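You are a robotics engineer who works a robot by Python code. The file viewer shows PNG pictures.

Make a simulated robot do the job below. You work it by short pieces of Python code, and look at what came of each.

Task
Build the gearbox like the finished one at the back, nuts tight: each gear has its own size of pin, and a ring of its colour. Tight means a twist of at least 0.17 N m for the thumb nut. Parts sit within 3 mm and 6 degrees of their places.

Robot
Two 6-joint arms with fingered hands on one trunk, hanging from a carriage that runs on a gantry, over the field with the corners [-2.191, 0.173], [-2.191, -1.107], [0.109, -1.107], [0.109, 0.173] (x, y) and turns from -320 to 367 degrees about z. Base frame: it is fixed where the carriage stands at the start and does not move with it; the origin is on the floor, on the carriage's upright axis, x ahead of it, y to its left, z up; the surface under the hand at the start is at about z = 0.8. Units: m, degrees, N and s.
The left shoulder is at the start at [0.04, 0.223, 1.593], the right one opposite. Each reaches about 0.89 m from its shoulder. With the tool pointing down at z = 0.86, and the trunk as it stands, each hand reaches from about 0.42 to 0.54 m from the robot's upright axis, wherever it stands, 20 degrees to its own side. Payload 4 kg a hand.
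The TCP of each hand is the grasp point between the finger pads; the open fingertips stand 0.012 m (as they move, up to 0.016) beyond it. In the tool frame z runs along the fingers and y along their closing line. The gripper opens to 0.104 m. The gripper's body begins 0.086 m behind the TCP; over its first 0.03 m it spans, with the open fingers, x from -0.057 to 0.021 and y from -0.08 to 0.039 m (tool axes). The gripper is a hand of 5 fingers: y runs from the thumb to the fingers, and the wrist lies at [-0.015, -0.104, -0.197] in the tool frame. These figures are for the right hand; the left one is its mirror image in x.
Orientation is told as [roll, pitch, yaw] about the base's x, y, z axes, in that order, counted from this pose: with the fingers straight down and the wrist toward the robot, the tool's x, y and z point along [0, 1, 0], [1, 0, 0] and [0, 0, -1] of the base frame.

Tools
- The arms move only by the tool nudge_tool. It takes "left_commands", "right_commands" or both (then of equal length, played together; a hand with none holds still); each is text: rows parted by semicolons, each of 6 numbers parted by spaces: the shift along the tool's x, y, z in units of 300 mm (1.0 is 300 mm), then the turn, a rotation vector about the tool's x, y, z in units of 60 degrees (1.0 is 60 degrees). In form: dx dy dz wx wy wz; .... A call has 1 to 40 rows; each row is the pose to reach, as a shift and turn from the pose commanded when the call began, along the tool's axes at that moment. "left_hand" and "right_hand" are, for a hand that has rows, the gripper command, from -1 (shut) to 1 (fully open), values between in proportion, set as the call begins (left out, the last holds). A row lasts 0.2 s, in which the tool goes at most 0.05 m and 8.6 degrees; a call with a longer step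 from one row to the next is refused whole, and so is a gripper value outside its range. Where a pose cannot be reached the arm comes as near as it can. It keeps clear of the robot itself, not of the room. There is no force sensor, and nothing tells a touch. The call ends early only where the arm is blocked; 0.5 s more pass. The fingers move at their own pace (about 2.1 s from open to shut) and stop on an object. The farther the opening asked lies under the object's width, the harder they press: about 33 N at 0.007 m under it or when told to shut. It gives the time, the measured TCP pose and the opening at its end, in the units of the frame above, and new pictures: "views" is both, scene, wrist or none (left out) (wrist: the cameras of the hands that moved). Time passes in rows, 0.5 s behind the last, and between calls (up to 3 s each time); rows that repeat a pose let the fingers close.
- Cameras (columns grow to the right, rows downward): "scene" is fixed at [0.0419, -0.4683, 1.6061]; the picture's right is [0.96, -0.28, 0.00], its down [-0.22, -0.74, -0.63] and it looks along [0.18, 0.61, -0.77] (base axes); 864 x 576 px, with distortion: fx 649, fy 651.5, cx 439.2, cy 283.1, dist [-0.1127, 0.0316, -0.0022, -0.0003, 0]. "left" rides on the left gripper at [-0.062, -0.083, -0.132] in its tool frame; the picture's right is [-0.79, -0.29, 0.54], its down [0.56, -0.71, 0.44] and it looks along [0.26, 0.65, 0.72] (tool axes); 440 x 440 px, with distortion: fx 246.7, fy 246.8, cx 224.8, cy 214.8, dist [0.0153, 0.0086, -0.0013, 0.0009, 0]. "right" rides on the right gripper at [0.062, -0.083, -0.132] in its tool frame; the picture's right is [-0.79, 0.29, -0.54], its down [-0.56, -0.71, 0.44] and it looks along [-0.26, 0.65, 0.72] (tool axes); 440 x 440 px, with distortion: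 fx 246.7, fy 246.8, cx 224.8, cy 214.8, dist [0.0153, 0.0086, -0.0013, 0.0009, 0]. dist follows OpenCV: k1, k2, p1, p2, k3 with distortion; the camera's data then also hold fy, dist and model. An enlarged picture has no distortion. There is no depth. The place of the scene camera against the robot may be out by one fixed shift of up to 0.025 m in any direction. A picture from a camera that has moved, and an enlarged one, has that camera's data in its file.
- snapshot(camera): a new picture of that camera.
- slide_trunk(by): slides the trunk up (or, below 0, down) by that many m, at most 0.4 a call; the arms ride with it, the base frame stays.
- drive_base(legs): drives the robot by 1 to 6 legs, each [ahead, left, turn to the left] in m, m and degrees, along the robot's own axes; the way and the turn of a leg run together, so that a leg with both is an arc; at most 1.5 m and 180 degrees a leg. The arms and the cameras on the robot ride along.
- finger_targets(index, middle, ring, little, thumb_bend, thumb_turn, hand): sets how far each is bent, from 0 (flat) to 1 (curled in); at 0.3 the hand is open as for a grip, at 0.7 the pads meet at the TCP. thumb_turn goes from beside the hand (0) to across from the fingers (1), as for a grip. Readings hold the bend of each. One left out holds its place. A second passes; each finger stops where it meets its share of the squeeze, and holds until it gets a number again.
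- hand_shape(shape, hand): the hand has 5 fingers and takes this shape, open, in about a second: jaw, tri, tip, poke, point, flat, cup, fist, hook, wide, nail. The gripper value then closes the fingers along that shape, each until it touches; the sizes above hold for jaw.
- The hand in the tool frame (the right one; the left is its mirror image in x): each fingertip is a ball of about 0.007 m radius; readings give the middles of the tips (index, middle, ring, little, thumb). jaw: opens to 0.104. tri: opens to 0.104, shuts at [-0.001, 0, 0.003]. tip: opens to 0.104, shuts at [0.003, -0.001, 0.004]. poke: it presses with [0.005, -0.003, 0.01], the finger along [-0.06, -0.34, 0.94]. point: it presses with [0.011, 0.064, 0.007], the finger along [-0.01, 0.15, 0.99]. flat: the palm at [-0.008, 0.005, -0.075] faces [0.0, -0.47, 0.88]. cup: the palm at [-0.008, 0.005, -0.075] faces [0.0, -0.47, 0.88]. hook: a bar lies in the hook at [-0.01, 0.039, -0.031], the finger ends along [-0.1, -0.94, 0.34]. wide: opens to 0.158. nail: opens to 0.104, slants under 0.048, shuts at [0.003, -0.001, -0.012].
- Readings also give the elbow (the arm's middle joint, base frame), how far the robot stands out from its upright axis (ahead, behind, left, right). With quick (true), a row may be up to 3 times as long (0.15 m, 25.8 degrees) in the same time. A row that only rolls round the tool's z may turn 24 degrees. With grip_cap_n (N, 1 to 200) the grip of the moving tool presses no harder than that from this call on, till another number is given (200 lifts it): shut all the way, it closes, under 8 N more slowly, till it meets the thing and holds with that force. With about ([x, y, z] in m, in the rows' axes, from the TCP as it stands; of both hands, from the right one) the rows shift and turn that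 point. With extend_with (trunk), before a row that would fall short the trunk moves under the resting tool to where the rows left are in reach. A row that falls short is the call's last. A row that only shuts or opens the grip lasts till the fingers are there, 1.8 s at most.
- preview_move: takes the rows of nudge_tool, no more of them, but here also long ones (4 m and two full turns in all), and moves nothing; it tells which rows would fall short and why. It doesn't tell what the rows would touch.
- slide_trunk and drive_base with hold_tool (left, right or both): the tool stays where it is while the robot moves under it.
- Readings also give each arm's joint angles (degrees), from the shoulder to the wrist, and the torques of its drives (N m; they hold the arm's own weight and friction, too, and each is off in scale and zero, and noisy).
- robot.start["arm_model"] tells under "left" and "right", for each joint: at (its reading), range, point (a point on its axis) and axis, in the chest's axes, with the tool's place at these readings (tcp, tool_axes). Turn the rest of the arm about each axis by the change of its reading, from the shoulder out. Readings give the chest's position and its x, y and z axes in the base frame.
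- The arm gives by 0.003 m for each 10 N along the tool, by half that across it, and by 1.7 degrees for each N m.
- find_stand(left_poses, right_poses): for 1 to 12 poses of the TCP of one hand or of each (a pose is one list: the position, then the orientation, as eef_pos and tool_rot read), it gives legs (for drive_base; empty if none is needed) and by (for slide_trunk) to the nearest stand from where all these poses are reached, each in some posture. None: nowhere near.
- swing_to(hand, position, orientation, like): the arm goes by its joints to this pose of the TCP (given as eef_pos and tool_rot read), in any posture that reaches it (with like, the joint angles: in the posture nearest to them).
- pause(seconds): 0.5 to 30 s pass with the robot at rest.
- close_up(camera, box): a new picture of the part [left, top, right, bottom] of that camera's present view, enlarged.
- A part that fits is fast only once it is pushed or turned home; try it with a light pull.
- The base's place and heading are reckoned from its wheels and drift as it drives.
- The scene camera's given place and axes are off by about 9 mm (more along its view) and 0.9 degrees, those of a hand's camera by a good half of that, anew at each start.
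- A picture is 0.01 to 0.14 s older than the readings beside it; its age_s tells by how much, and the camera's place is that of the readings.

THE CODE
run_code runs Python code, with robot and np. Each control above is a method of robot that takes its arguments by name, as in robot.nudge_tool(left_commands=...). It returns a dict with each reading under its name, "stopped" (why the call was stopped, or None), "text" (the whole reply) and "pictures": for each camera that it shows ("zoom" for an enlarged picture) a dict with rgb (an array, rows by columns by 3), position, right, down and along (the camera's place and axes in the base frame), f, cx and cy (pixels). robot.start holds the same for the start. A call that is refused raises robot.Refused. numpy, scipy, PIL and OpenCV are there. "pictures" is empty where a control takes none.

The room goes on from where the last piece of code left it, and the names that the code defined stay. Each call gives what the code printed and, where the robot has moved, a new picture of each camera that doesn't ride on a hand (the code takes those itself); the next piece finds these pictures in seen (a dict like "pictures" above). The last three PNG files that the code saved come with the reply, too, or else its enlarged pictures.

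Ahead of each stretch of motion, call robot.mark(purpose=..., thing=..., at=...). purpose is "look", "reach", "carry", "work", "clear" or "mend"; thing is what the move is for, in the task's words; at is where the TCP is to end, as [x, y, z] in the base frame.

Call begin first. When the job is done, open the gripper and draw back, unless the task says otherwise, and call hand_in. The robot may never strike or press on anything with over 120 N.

Request:
begin()

```text
The code runs in /workdir/runs/start0.
time: 0.0
left_eef_pos: [0.4064, 0.4091, 1.1681]
left_tool_rot: [0.1, -0.1, -0.1]
left_gripper_width: 0.1036
left_shape: jaw
left_bend: [0.3, 0.3, 0.3, 0.3, 0.3, 0.98]
left_fingertips: [[-0.0106, 0.0585, 0.0027], [0.0095, 0.0589, 0.0042], [0.0314, 0.0591, -0.0005], [0.0553, 0.055, -0.0178], [0.0001, -0.0584, 0.0025]]
left_joint angles: [-19.7, 44.2, 0.0, 121.7, 26.3, -59.7, 25.1]
left_joint torques: [4.45, 10.51, -0.37, 4.84, -1.29, 0.68, -0.07]
left_elbow: [-0.0097, 0.4619, 1.3496]
right_eef_pos: [0.6221, 0.0335, 1.0463]
right_tool_rot: [0.0, 0.0, -0.1]
right_gripper_width: 0.1038
right_shape: jaw
right_bend: [0.3, 0.3, 0.3, 0.3, 0.3, 0.98]
right_fingertips: [[0.0113, 0.0589, 0.0029], [-0.0098, 0.0592, 0.0037], [-0.0305, 0.0587, 0.0007], [-0.0554, 0.0546, -0.0183], [-0.0004, -0.0594, 0.0016]]
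right_joint angles: [32.8, -18.2, 0.0, 45.9, 153.6, 44.6, -161.9]
right_joint torques: [16.16, -6.16, -0.1, 5.5, 0.58, -0.83, 0.0]
right_elbow: [0.2437, -0.1155, 1.337]
trunk travel left (down, up): [-0.766, 0.034]
robot x, y, heading: [0.0003, 0.0015, 0.0]
stands out: [0.698, 0.094, 0.542, 0.293]
chest position: [-0.0003, -0.0005, 1.5937]
chest axes: [[1.0, 0.0, 0.0], [0.0, 1.0, 0.0], [0.0, 0.0, 1.0]]
at 0 s; pictures: scene
```

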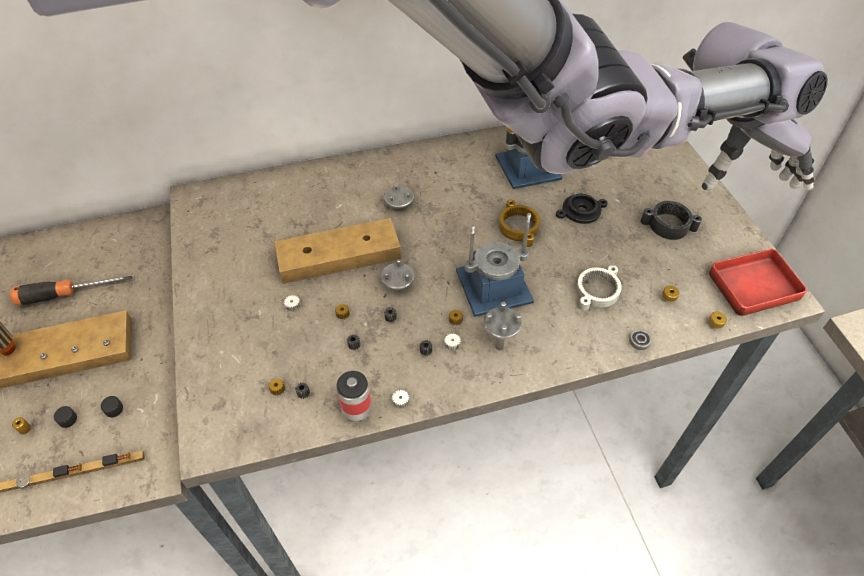

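```python
print(robot.start.keys())
print(robot.start['text'] if 'text' in robot.start else '')
print(robot.start['arm_model'])
p=robot.start['pictures']['scene']
print({k:v for k,v in p.items() if k!='rgb'})
from PIL import Image
def save(p,name): Image.fromarray(p['rgb']).save(name)
z=robot.close_up(camera='scene',box=[440,110,620,290]); save(z['pictures']['zoom'],'a.png')
print({k:v for k,v in z['pictures']['zoom'].items() if k!='rgb'}, z['pictures']['zoom']['rgb'].shape)
z=robot.close_up(camera='scene',box=[420,220,580,380]); save(z['pictures']['zoom'],'b.png')
z=robot.close_up(camera='scene',box=[540,170,760,370]); save(z['pictures']['zoom'],'c.png')
```

```text
dict_keys(['stopped', 'text', 'time', 'left_eef_pos', 'left_tool_rot', 'left_gripper_width', 'left_shape', 'left_bend', 'left_fingertips', 'left_joint angles', 'left_joint torques', 'left_elbow', 'right_eef_pos', 'right_tool_rot', 'right_gripper_width', 'right_shape', 'right_bend', 'right_fingertips', 'right_joint angles', 'right_joint torques', 'right_elbow', 'trunk travel left (down, up)', 'robot x, y, heading', 'stands out', 'chest position', 'chest axes', 'pictures', 'arm_model'])
time: 0.0
left_eef_pos: [0.4064, 0.4091, 1.1681]
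left_tool_rot: [0.1, -0.1, -0.1]
left_gripper_width: 0.1036
left_shape: jaw
left_bend: [0.3, 0.3, 0.3, 0.3, 0.3, 0.98]
left_fingertips: [[-0.0106, 0.0585, 0.0027], [0.0095, 0.0589, 0.0042], [0.0314, 0.0591, -0.0005], [0.0553, 0.055, -0.0178], [0.0001, -0.0584, 0.0025]]
left_joint angles: [-19.7, 44.2, 0.0, 121.7, 26.3, -59.7, 25.1]
left_joint torques: [4.45, 10.51, -0.37, 4.84, -1.29, 0.68, -0.07]
left_elbow: [-0.0097, 0.4619, 1.3496]
right_eef_pos: [0.6221, 0.0335, 1.0463]
right_tool_rot: [0.0, 0.0, -0.1]
right_gripper_width: 0.1038
right_shape: jaw
right_bend: [0.3, 0.3, 0.3, 0.3, 0.3, 0.98]
right_fingertips: [[0.0113, 0.0589, 0.0029], [-0.0098, 0.0592, 0.0037], [-0.0305, 0.0587, 0.0007], [-0.0554, 0.0546, -0.0183], [-0.0004, -0.0594, 0.0016]]
right_joint angles: [32.8, -18.2, 0.0, 45.9, 153.6, 44.6, -161.9]
right_joint torques: [16.16, -6.16, -0.1, 5.5, 0.58, -0.83, 0.0]
right_elbow: [0.2437, -0.1155, 1.337]
trunk travel left (down, up): [-0.766, 0.034]
robot x, y, heading: [0.0003, 0.0015, 0.0]
stands out: [0.698, 0.094, 0.542, 0.293]
chest position: [-0.0003, -0.0005, 1.5937]
chest axes: [[1.0, 0.0, 0.0], [0.0, 1.0, 0.0], [0.0, 0.0, 1.0]]
{'left': {'at': [-19.68, 44.21, 0.0, 121.69, 26.32, -59.72, 25.09], 'range': [[-66.0, 170.0], [-23.0, 147.0], [0.0, 0.0], [2.0, 144.0], [-164.0, 164.0], [-115.0, 115.0], [-172.0, 172.0]], 'point': [[0.04, 0.1523, 0.0], [0.04, 0.223, 0.0], [0.0151, 0.295, -0.0697], [-0.0145, 0.4629, -0.2424], [0.0859, 0.4447, -0.2585], [0.302, 0.4244, -0.2282], [0.3351, 0.4244, -0.2721]], 'axis': [[0.0, -1.0, 0.0], [0.9416, 0.0, -0.3367], [0.0, 0.0, 0.0], [-0.2348, -0.7168, -0.6566], [-0.928, 0.3663, -0.0681], [-0.3387, -0.9056, -0.2555], [-0.602, -0.0001, 0.7985]], 'slides': [False, False, False, False, False, False, False], 'tcp': [0.4065, 0.4095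, -0.4254], 'tool_axes': [[0.0002, 1.0, 0.0002], [1.0, -0.0002, 0.0002], [0.0002, 0.0002, -1.0]]}, 'right': {'at': [32.79, -18.25, 0.0, 45.92, 153.6, 44.63, -161.93], 'range': [[-66.0, 170.0], [-23.0, 147.0], [0.0, 0.0], [2.0, 144.0], [-164.0, 164.0], [-115.0, 115.0], [-172.0, 172.0]], 'point': [[0.04, -0.1524, 0.0], [0.04, -0.223, 0.0], [0.0931, -0.1907, -0.0824], [0.2424, -0.1152, -0.2583], [0.331, -0.0869, -0.3035], [0.5175, 0.0184, -0.3502], [0.5506, 0.0184, -0.3941]], 'axis': [[0.0, -1.0, 0.0], [-0.8407, 0.0, -0.5415], [0.0, 0.0, 0.0], [0.1696, -0.9497, -0.2633], [0.9617, 0.2178, -0.1663], [-0.2476, 0.9507, -0.1867], [0.6019, 0.0, -0.7986]], 'slides': [False, False, False, False, False, False, False], 'tcp': [0.6219, 0.0333, -0.5474], 'tool_axes': [[0.0001, 1.0, 0.0], [1.0, -0.0001, 0.0001], [0.0001, 0.0, -1.0]]}}
{'position': array([ 0.0419, -0.4683,  1.6061]), 'right': array([ 0.9589, -0.2838,  0.    ]), 'down': array([-0.2197, -0.7422, -0.6332]), 'along': array([ 0.1797,  0.6072, -0.774 ]), 'f': 649.0, 'cx': 439.2, 'cy': 283.1, 'fy': 651.5, 'dist': array([-0.1127,  0.0316, -0.0022, -0.0003,  0.    ]), 'model': 'radial', 'age_s': 0.13}
{'position': array([ 0.0419, -0.4683,  1.6061]), 'right': array([ 0.9589, -0.2838,  0.    ]), 'down': array([-0.2197, -0.7422, -0.6332]), 'along': array([ 0.1797,  0.6072, -0.774 ]), 'f': 2054.9, 'cx': 139.9, 'cy': 553.7, 'age_s': 0.13} (576, 864, 3)
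at 0 s; pictures: a.png, b.png, c.png
```

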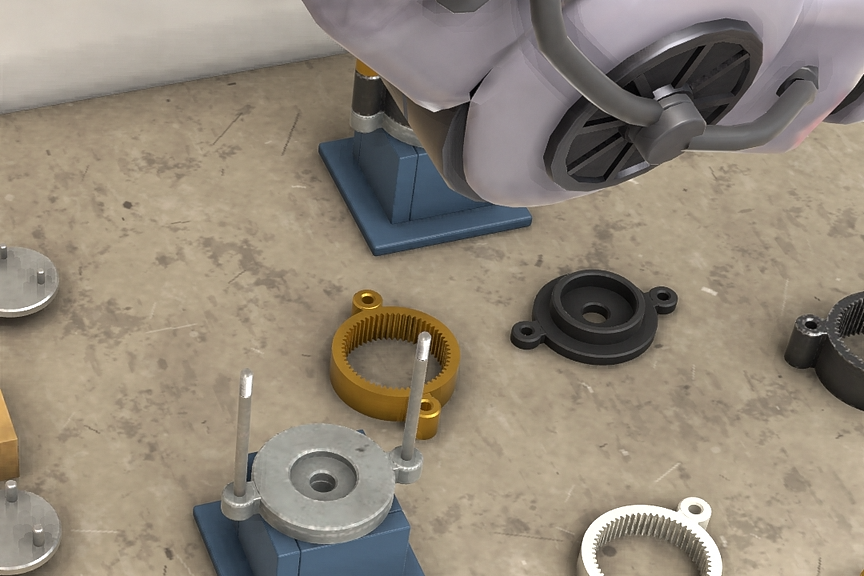

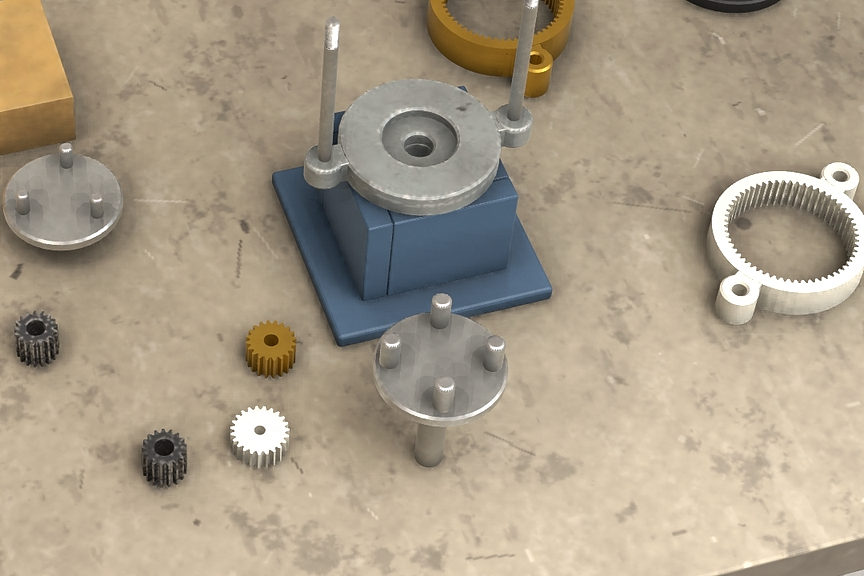

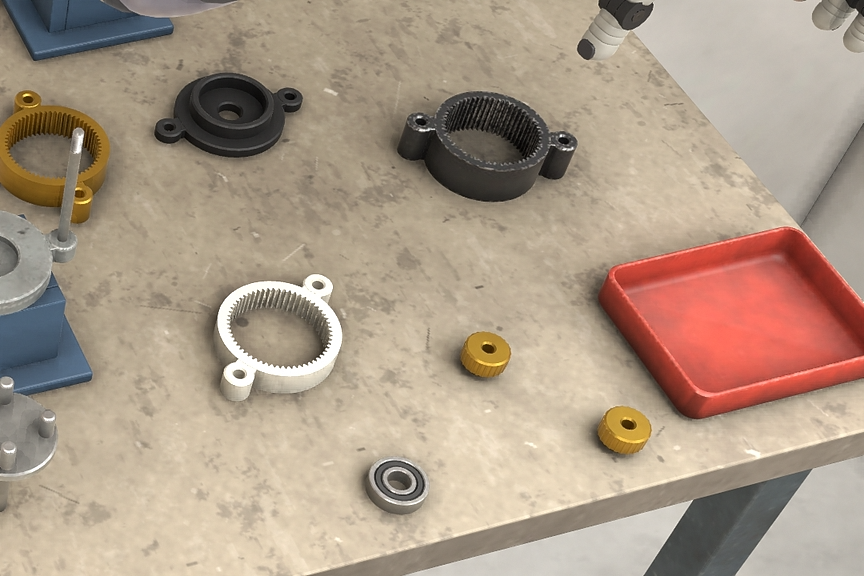

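```python
z=robot.close_up(camera='scene',box=[250,170,450,310]); save(z['pictures']['zoom'],'a.png')
z=robot.close_up(camera='scene',box=[250,280,480,430]); save(z['pictures']['zoom'],'b.png')
l=robot.snapshot(camera='left')['pictures']['left']; r=robot.snapshot(camera='right')['pictures']['right']
Image.fromarray(np.hstack([l['rgb'],r['rgb']])).resize((1760,880),Image.LANCZOS).save('c.png')
for q in (l,r): print({k:v for k,v in q.items() if k!='rgb'})
```

```text
{'position': array([0.3235, 0.3478, 1.2987]), 'right': array([-0.2878, -0.7881, -0.5442]), 'down': array([-0.7052,  0.5589, -0.4363]), 'along': array([ 0.6479,  0.2582, -0.7166]), 'f': 246.7, 'cx': 224.8, 'cy': 214.8, 'fy': 246.8, 'dist': array([ 0.0153,  0.0086, -0.0013,  0.0009,  0.    ]), 'model': 'radial', 'age_s': 0.105}
{'position': array([0.539 , 0.0953, 1.1779]), 'right': array([ 0.2888, -0.7886,  0.543 ]), 'down': array([-0.7062, -0.5584, -0.4354]), 'along': array([ 0.6465, -0.2577, -0.718 ]), 'f': 246.7, 'cx': 224.8, 'cy': 214.8, 'fy': 246.8, 'dist': array([ 0.0153,  0.0086, -0.0013,  0.0009,  0.    ]), 'model': 'radial', 'age_s': 0.108}
at 0 s; pictures: a.png, b.png, c.png
```

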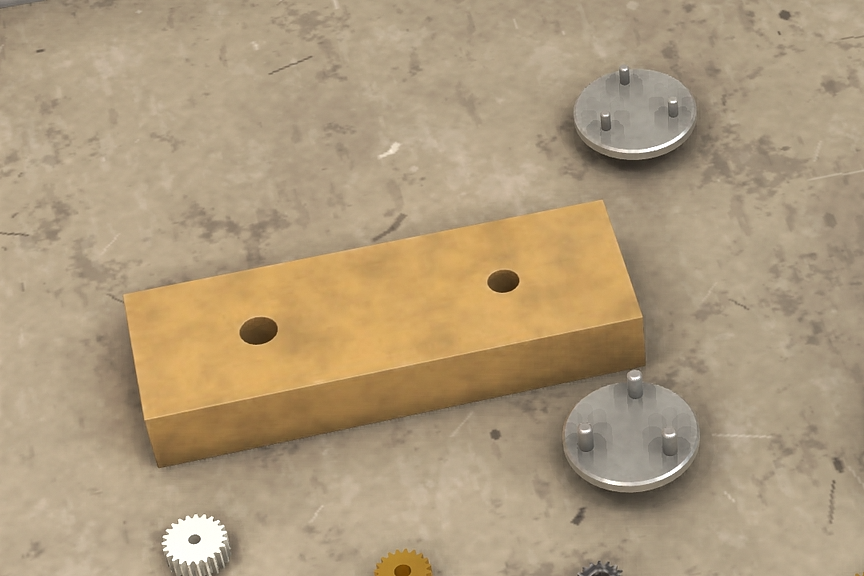

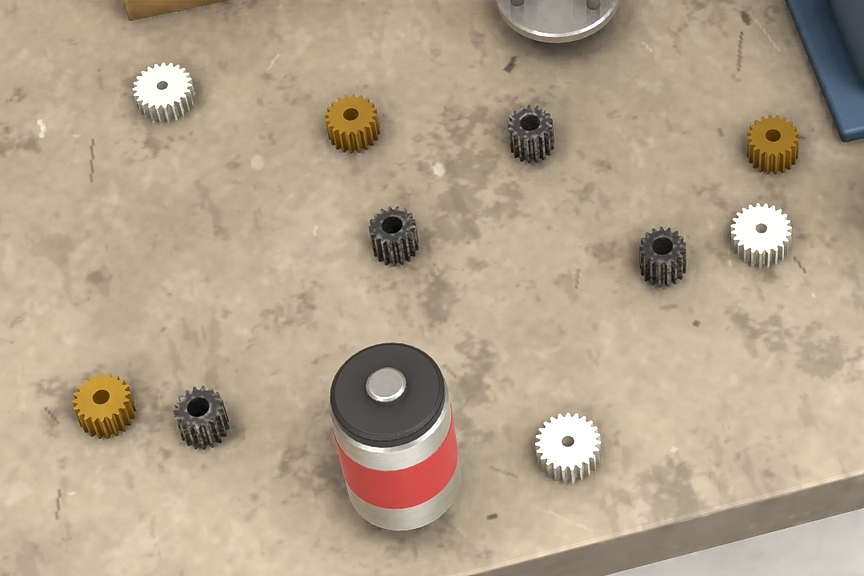

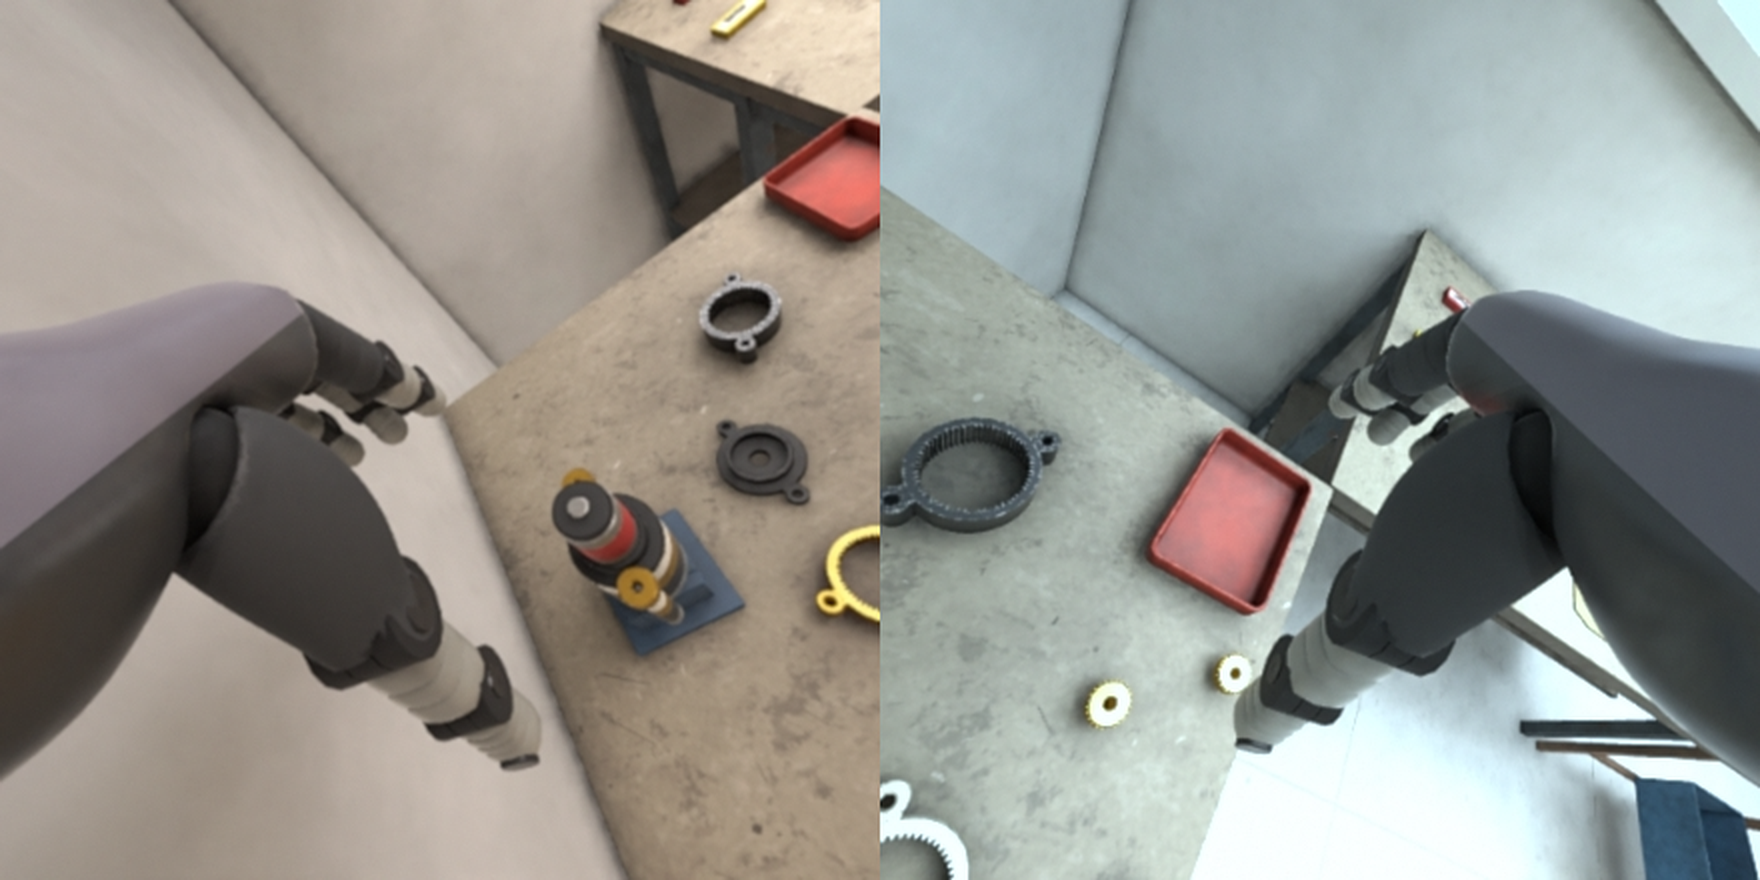

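```python
z=robot.close_up(camera='left',box=[265,225,385,345]); save(z['pictures']['zoom'],'a.png')
print({k:v for k,v in z['pictures']['zoom'].items() if k!='rgb'}, z['pictures']['zoom']['rgb'].shape)
z=robot.close_up(camera='scene',box=[480,110,570,170]); save(z['pictures']['zoom'],'b.png')
z=robot.close_up(camera='scene',box=[440,210,580,304]); save(z['pictures']['zoom'],'c.png')
print({k:v for k,v in z['pictures']['zoom'].items() if k!='rgb'}, z['pictures']['zoom']['rgb'].shape)
```

```text
{'position': array([0.3235, 0.3478, 1.2987]), 'right': array([-0.2878, -0.7881, -0.5442]), 'down': array([-0.7052,  0.5589, -0.4363]), 'along': array([ 0.6479,  0.2582, -0.7166]), 'f': 908.3, 'cx': -145.7, 'cy': -37.5, 'age_s': 0.105} (440, 440, 3)
{'position': array([ 0.0419, -0.4683,  1.6061]), 'right': array([ 0.9589, -0.2838,  0.    ]), 'down': array([-0.2197, -0.7422, -0.6332]), 'along': array([ 0.1797,  0.6072, -0.774 ]), 'f': 3968.4, 'cx': -3.7, 'cy': 447.3, 'age_s': 0.13} (576, 864, 3)
at 0 s; pictures: a.png, b.png, c.png
```

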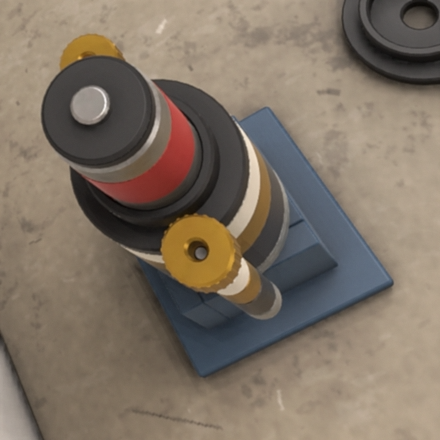

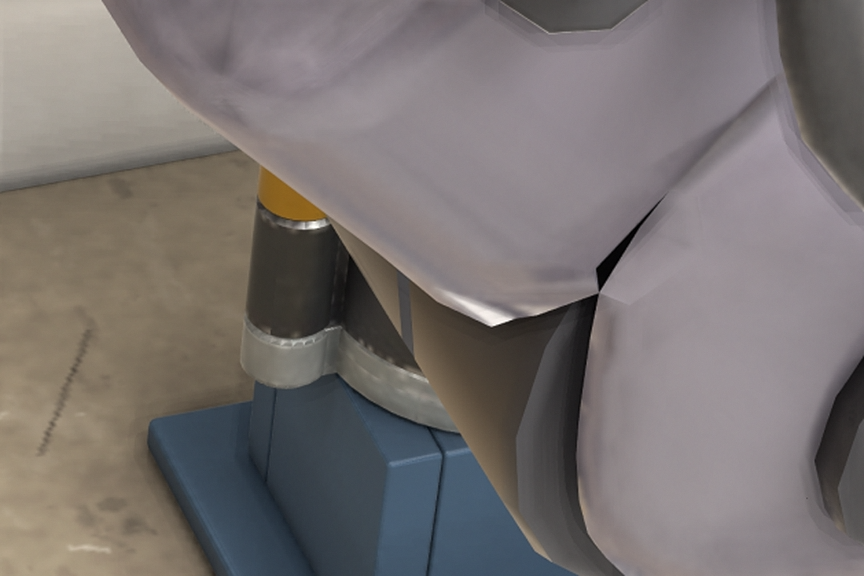

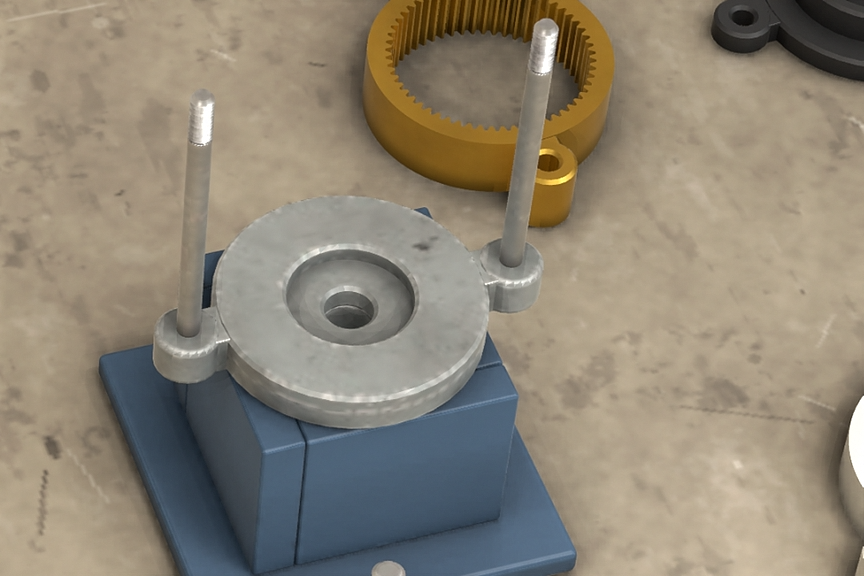

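```python
import cv2, json, pickle
from scipy.spatial.transform import Rotation as Rot
from scipy.optimize import least_squares
np.set_printoptions(precision=4,suppress=True,linewidth=160)
def camK(p):
    return np.array([[p['f'],0,p['cx']],[0,p.get('fy',p['f']),p['cy']],[0,0,1.]]), np.array(p.get('dist',np.zeros(5)),float)
def camR(p):
    M=np.array([p['right'],p['down'],p['along']],float).T
    u,s,vt=np.linalg.svd(M); return u@vt
def ray(p,uv):
    K,d=camK(p); n=cv2.undistortPointsIter(np.array(uv,float).reshape(-1,1,2),K,d,None,None,(3,50,1e-10)).reshape(-1,2)
    v=np.c_[n,np.ones(len(n))]@camR(p).T
    return v/np.linalg.norm(v,axis=1,keepdims=True)
def onz(p,uv,z):
    v=ray(p,uv); o=np.array(p['position']); t=(z-o[2])/v[:,2]
    r=o+v*t[:,None]; return r[0] if np.ndim(uv)==1 else r
def proj(p,X):
    K,d=camK(p); Xc=(np.array(X,float).reshape(-1,3)-p['position'])@camR(p)
    r=cv2.projectPoints(Xc,np.zeros(3),np.zeros(3),K,d)[0].reshape(-1,2)
    return r[0] if np.ndim(X)==1 else r
S0=robot.start['pictures']['scene']
pts=dict(tableFL=((182,482),.8),tableFR=((826,311),.8),tableBL=((170,186),.8),
 w1=((292,301),.81),w2=((452,340),.81),w3=((401,397),.81),g1=((342,310),.81),g2=((456,315),.81),g3=((277,385),.81),
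 k1=((390,312),.815),k2=((353,339),.815),k3=((426,345),.815),k4=((302,388),.815),motor=((352,382),.86),
 cS=((399,195),.82),cM=((397,273),.82),cO=((503,321),.85),cOfoot=((500,346),.8),housing=((497,258),.86),ringG=((519,217),.815),ringW=((599,284),.815),ringK=((672,213),.82),
 cover=((582,205),.81),bearing=((640,338),.807),n1=((671,291),.81),n2=((717,317),.81),ref=((528,165),.8),blk1=((276,240),.83),blk2=((400,244),.83))
for k,(uv,z) in pts.items(): print(k,onz(S0,uv,z))
# triangulate few with hand cams
def tri(obs):
    A=np.zeros((3,3));b=np.zeros(3)
    for p,uv in obs:
        v=ray(p,uv)[0];M=np.eye(3)-np.outer(v,v);A+=M;b+=M@p['position']
    X=np.linalg.solve(A,b); return X,[np.round(proj(p,X)-uv,1) for p,uv in obs]
print(tri([(S0,(671,291)),(r,(115,351.5))]),tri([(S0,(717,317)),(r,(177,337))]))
print(tri([(S0,(582,208)),(l,(379.5,229))]))
print(tri([(S0,(672,213)),(l,(370.5,156)),(r,(46,233))]))
```

```text
tableFL [-0.1906 -0.0632  0.8   ]
tableFR [ 0.8098 -0.0694  0.8   ]
tableBL [-0.1876  0.5305  0.8   ]
w1 [-0.0035  0.1867  0.81  ]
w2 [0.2141 0.0468 0.81  ]
w3 [ 0.1178 -0.0245  0.81  ]
g1 [0.0683 0.1475 0.81  ]
g2 [0.2335 0.0889 0.81  ]
g3 [-0.0466  0.0429  0.81  ]
k1 [0.1377 0.1192 0.815 ]
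k2 [0.0734 0.0865 0.815 ]
k3 [0.174 0.046 0.815]
k4 [-0.0126  0.0252  0.815 ]
motor [ 0.0562 -0.0123  0.86  ]
cS [0.2132 0.3601 0.82  ]
cM [0.1661 0.1871 0.82  ]
cO [0.2856 0.0314 0.85  ]
cOfoot [0.2817 0.0226 0.8   ]
housing [0.3143 0.1393 0.86  ]
ringG [0.3989 0.2537 0.815 ]
ringW [0.4677 0.0785 0.815 ]
ringK [0.6585 0.1836 0.82  ]
cover [0.5195 0.2549 0.81  ]
bearing [ 0.487  -0.0295  0.807 ]
n1 [0.5759 0.0356 0.81  ]
n2 [ 0.6206 -0.0315  0.81  ]
ref [0.4721 0.3923 0.8   ]
blk1 [-0.0096  0.3041  0.83  ]
blk2 [0.1842 0.237  0.83  ]
(array([0.5759, 0.0315, 0.8143]), [array([2. , 0.2]), array([-2.6,  1.7])]) (array([ 0.6202, -0.0356,  0.8158]), [array([ 2.4, -0.1]), array([-2.2,  1.7])])
(array([0.5212, 0.2558, 0.8012]), [array([-0.2,  0.1]), array([-0.1, -0.2])])
(array([0.6552, 0.1782, 0.8248]), [array([0.6, 0.5]), array([-1.3, -0.8]), array([-2.2,  2.2])])
at 0 s; pictures: none, as the robot has not moved
```

```python
def zoom(cam,box):
    return robot.close_up(camera=cam,box=[int(b) for b in box])['pictures']['zoom']
def zs(u,v,w=144): return zoom('scene',[u-w/2,v-w/3,u+w/2,v+w/3])
def crop(p,X,half,scale=1):
    uv=proj(p,X); u,v=int(round(uv[0])),int(round(uv[1]))
    im=cv2.copyMakeBorder(p['rgb'],half,half,half,half,cv2.BORDER_CONSTANT)
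    c=im[v:v+2*half,u:u+2*half]
    return cv2.resize(c,None,fx=scale,fy=scale,interpolation=cv2.INTER_CUBIC)
Z={}
for k,(uv,z) in pts.items():
    if k.startswith(('table','blk','ref','cOf')): continue
    Z[k]=zs(uv[0],uv[1]+5)
def P0(k): return onz(S0,*pts[k])
row=lambda ks,h,s: np.hstack([crop(Z[k],P0(k)-[0,0,.004],h,s) for k in ks])
Image.fromarray(np.vstack([row(['k1','k2','k3','k4'],70,2.5),row(['g1','g2','g3','n1'],70,2.5),row(['w1','w2','w3','bearing'],70,2.5)])).save('a.png')
Image.fromarray(np.vstack([row(['cS','cM'],170,1.8),row(['cO','motor'],170,1.8)])).save('b.png')
Image.fromarray(np.vstack([row(['ringK','ringG'],200,1.6),row(['ringW','cover'],200,1.6)])).save('c.png')
```

```text
at 0 s; pictures: a.png, b.png, c.png
```

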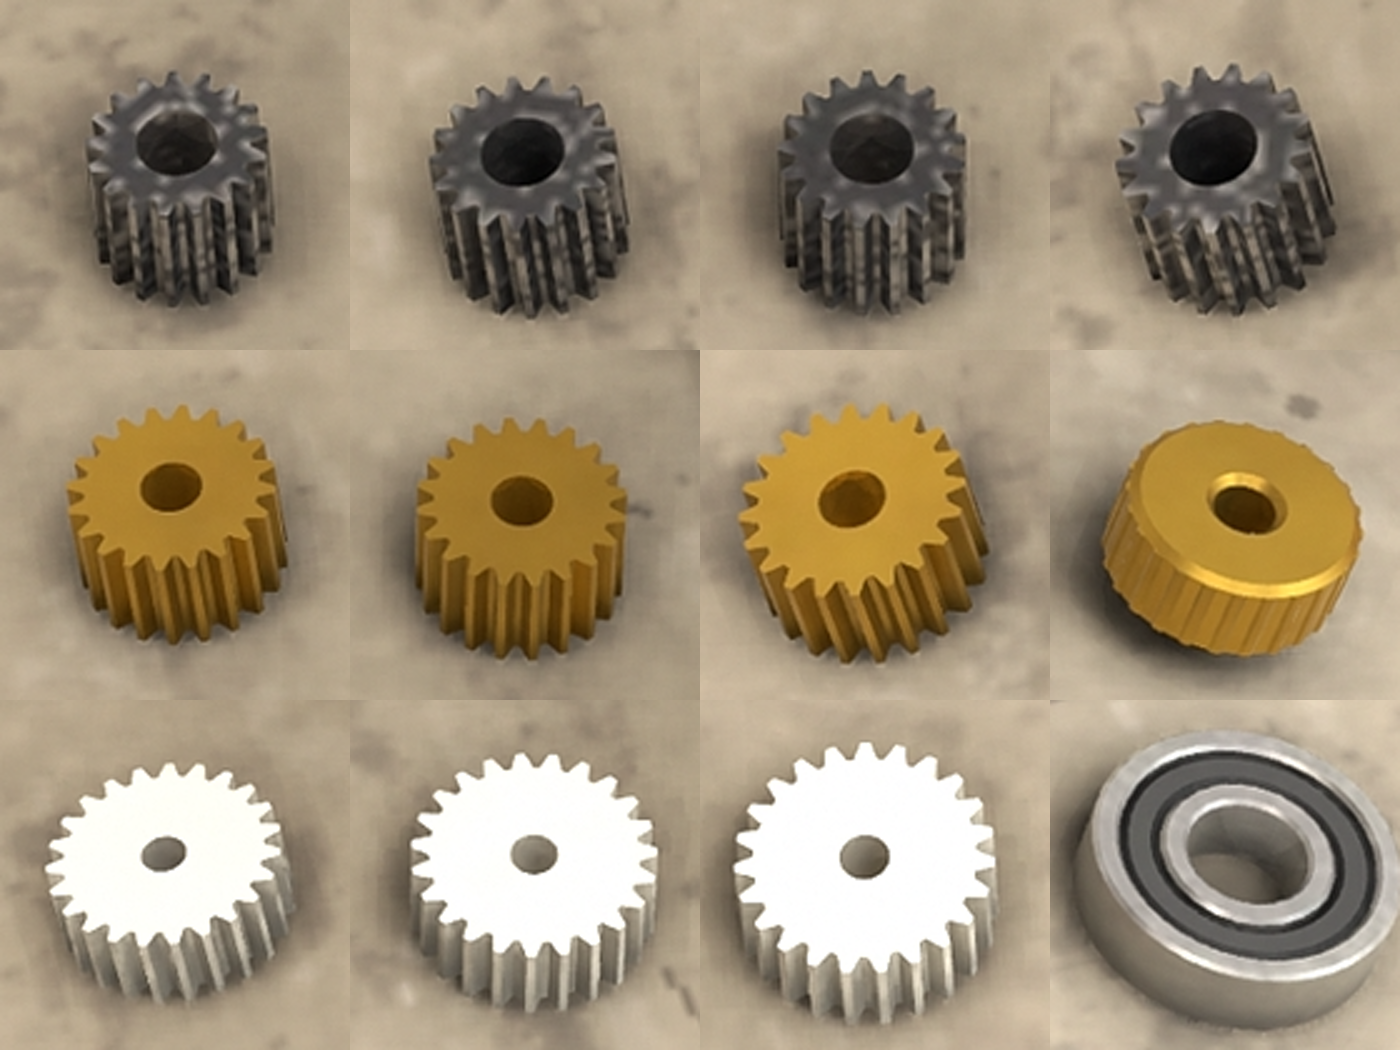

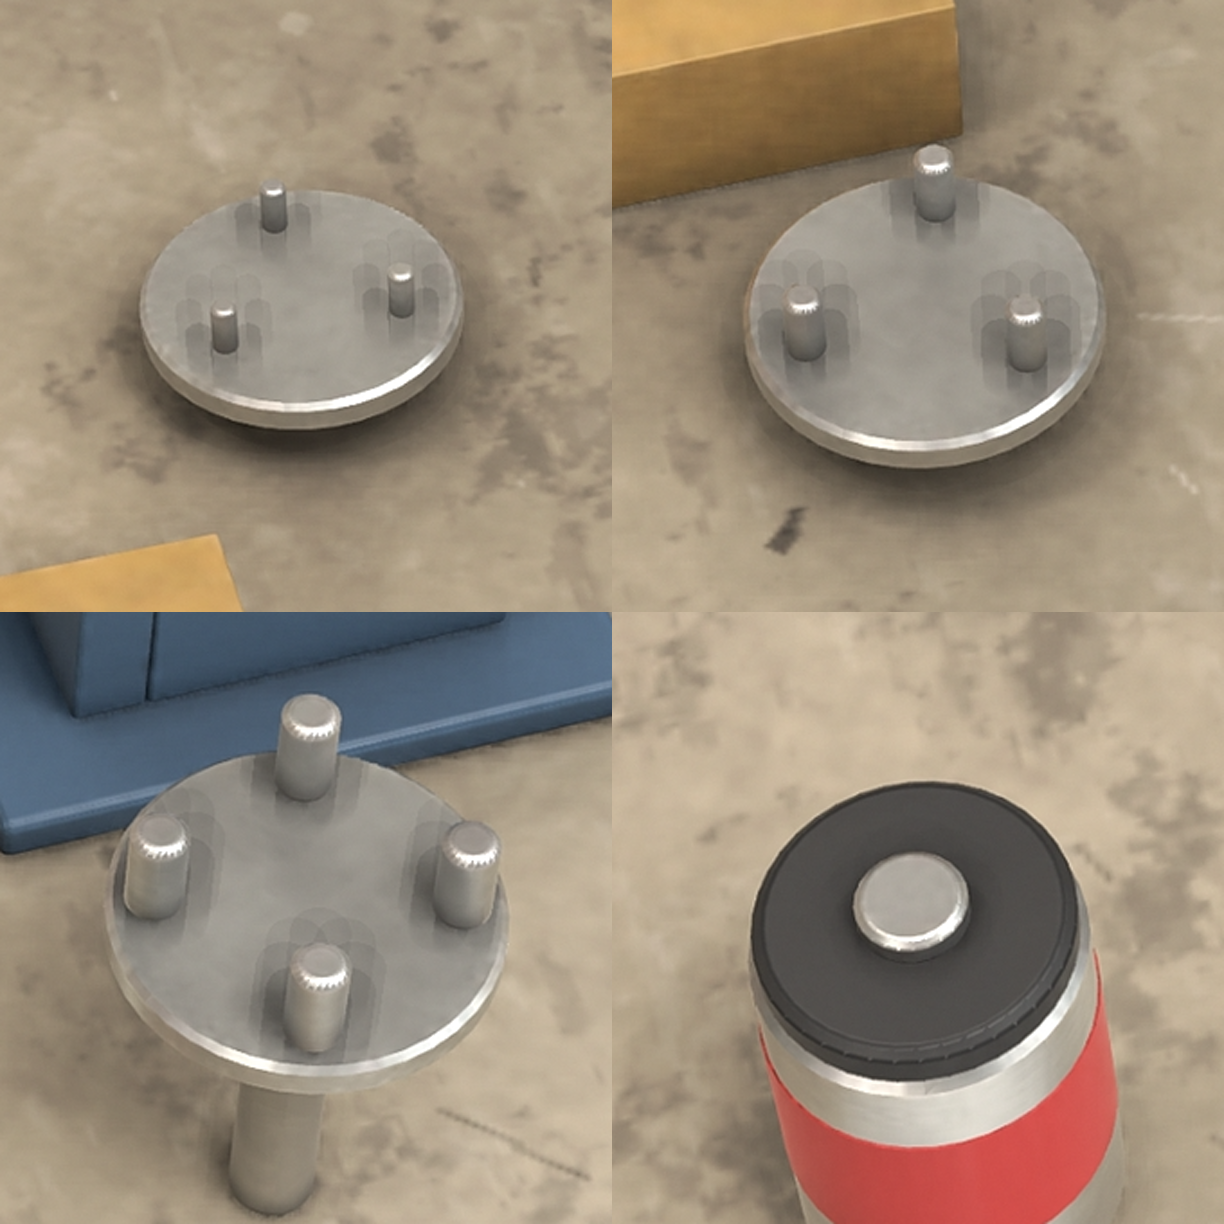

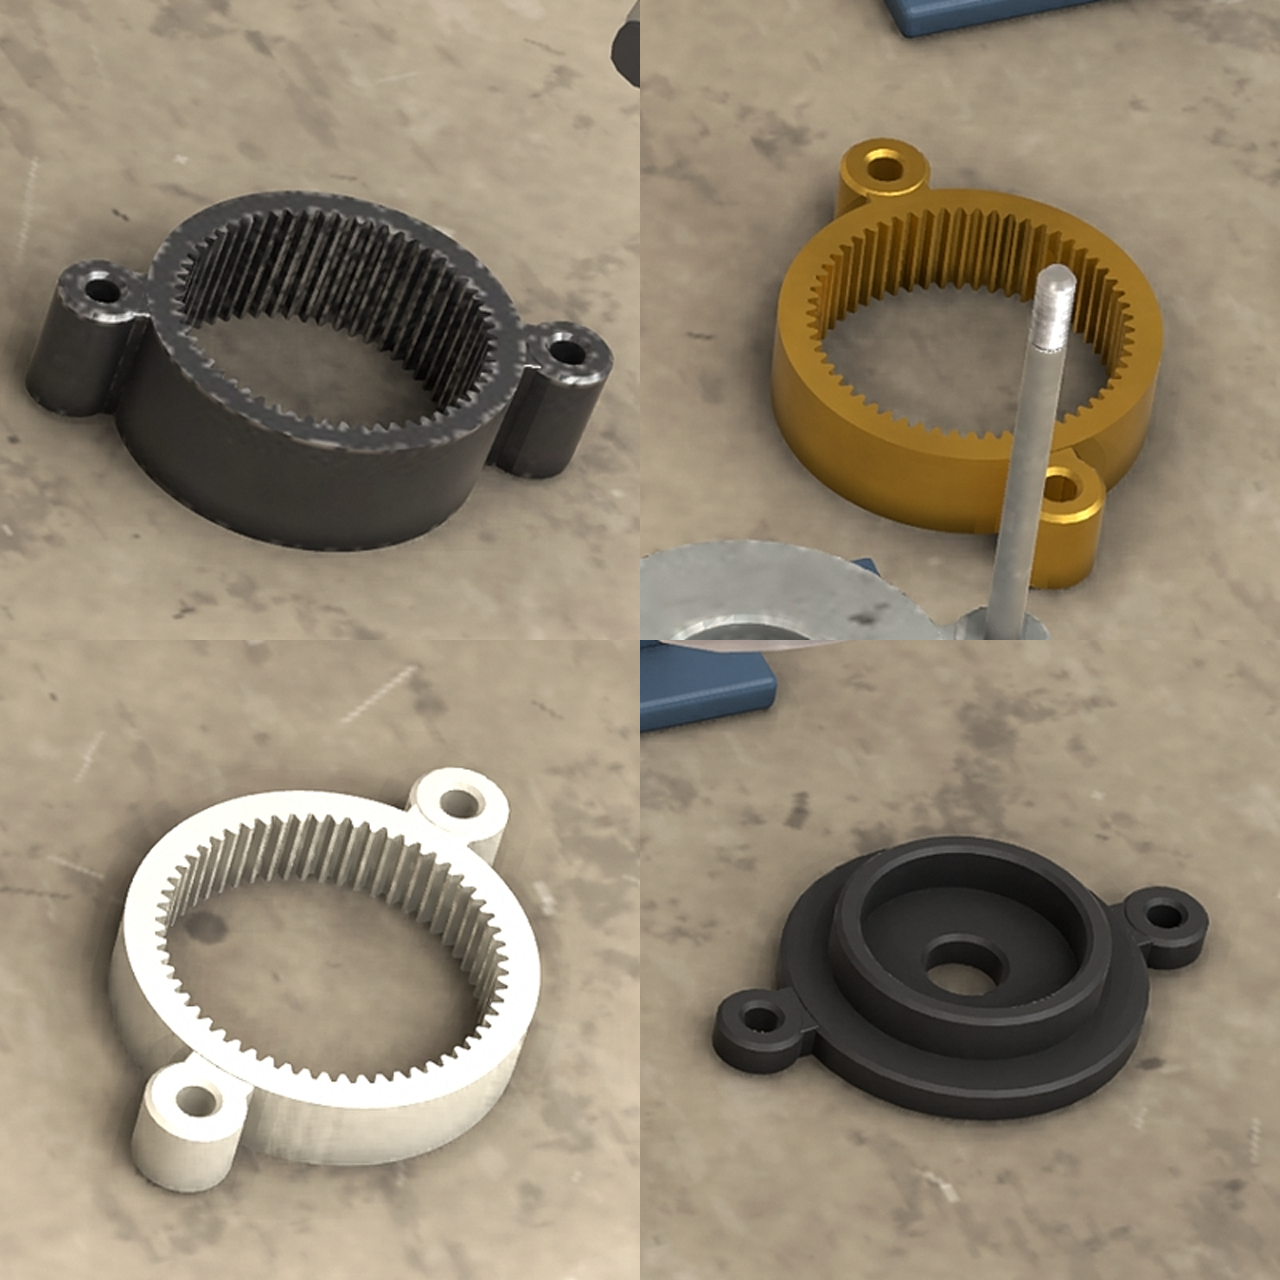

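```python
zf=zs(757,160,150); save(zf,'a.png')
zr=zoom('right',[160,270,280,390]); zr2=zoom('right',[210,150,310,250]); zl=zoom('left',[180,280,290,390]); zl2=zoom('left',[140,150,240,250])
Image.fromarray(np.vstack([np.hstack([zr['rgb'],zr2['rgb']]),np.hstack([zl['rgb'],zl2['rgb']])])).resize((1320,1320),Image.LANCZOS).save('b.png')
zm=zs(355,400); save(zm,'c.png')
```

```text
at 0 s; pictures: a.png, b.png, c.png
```

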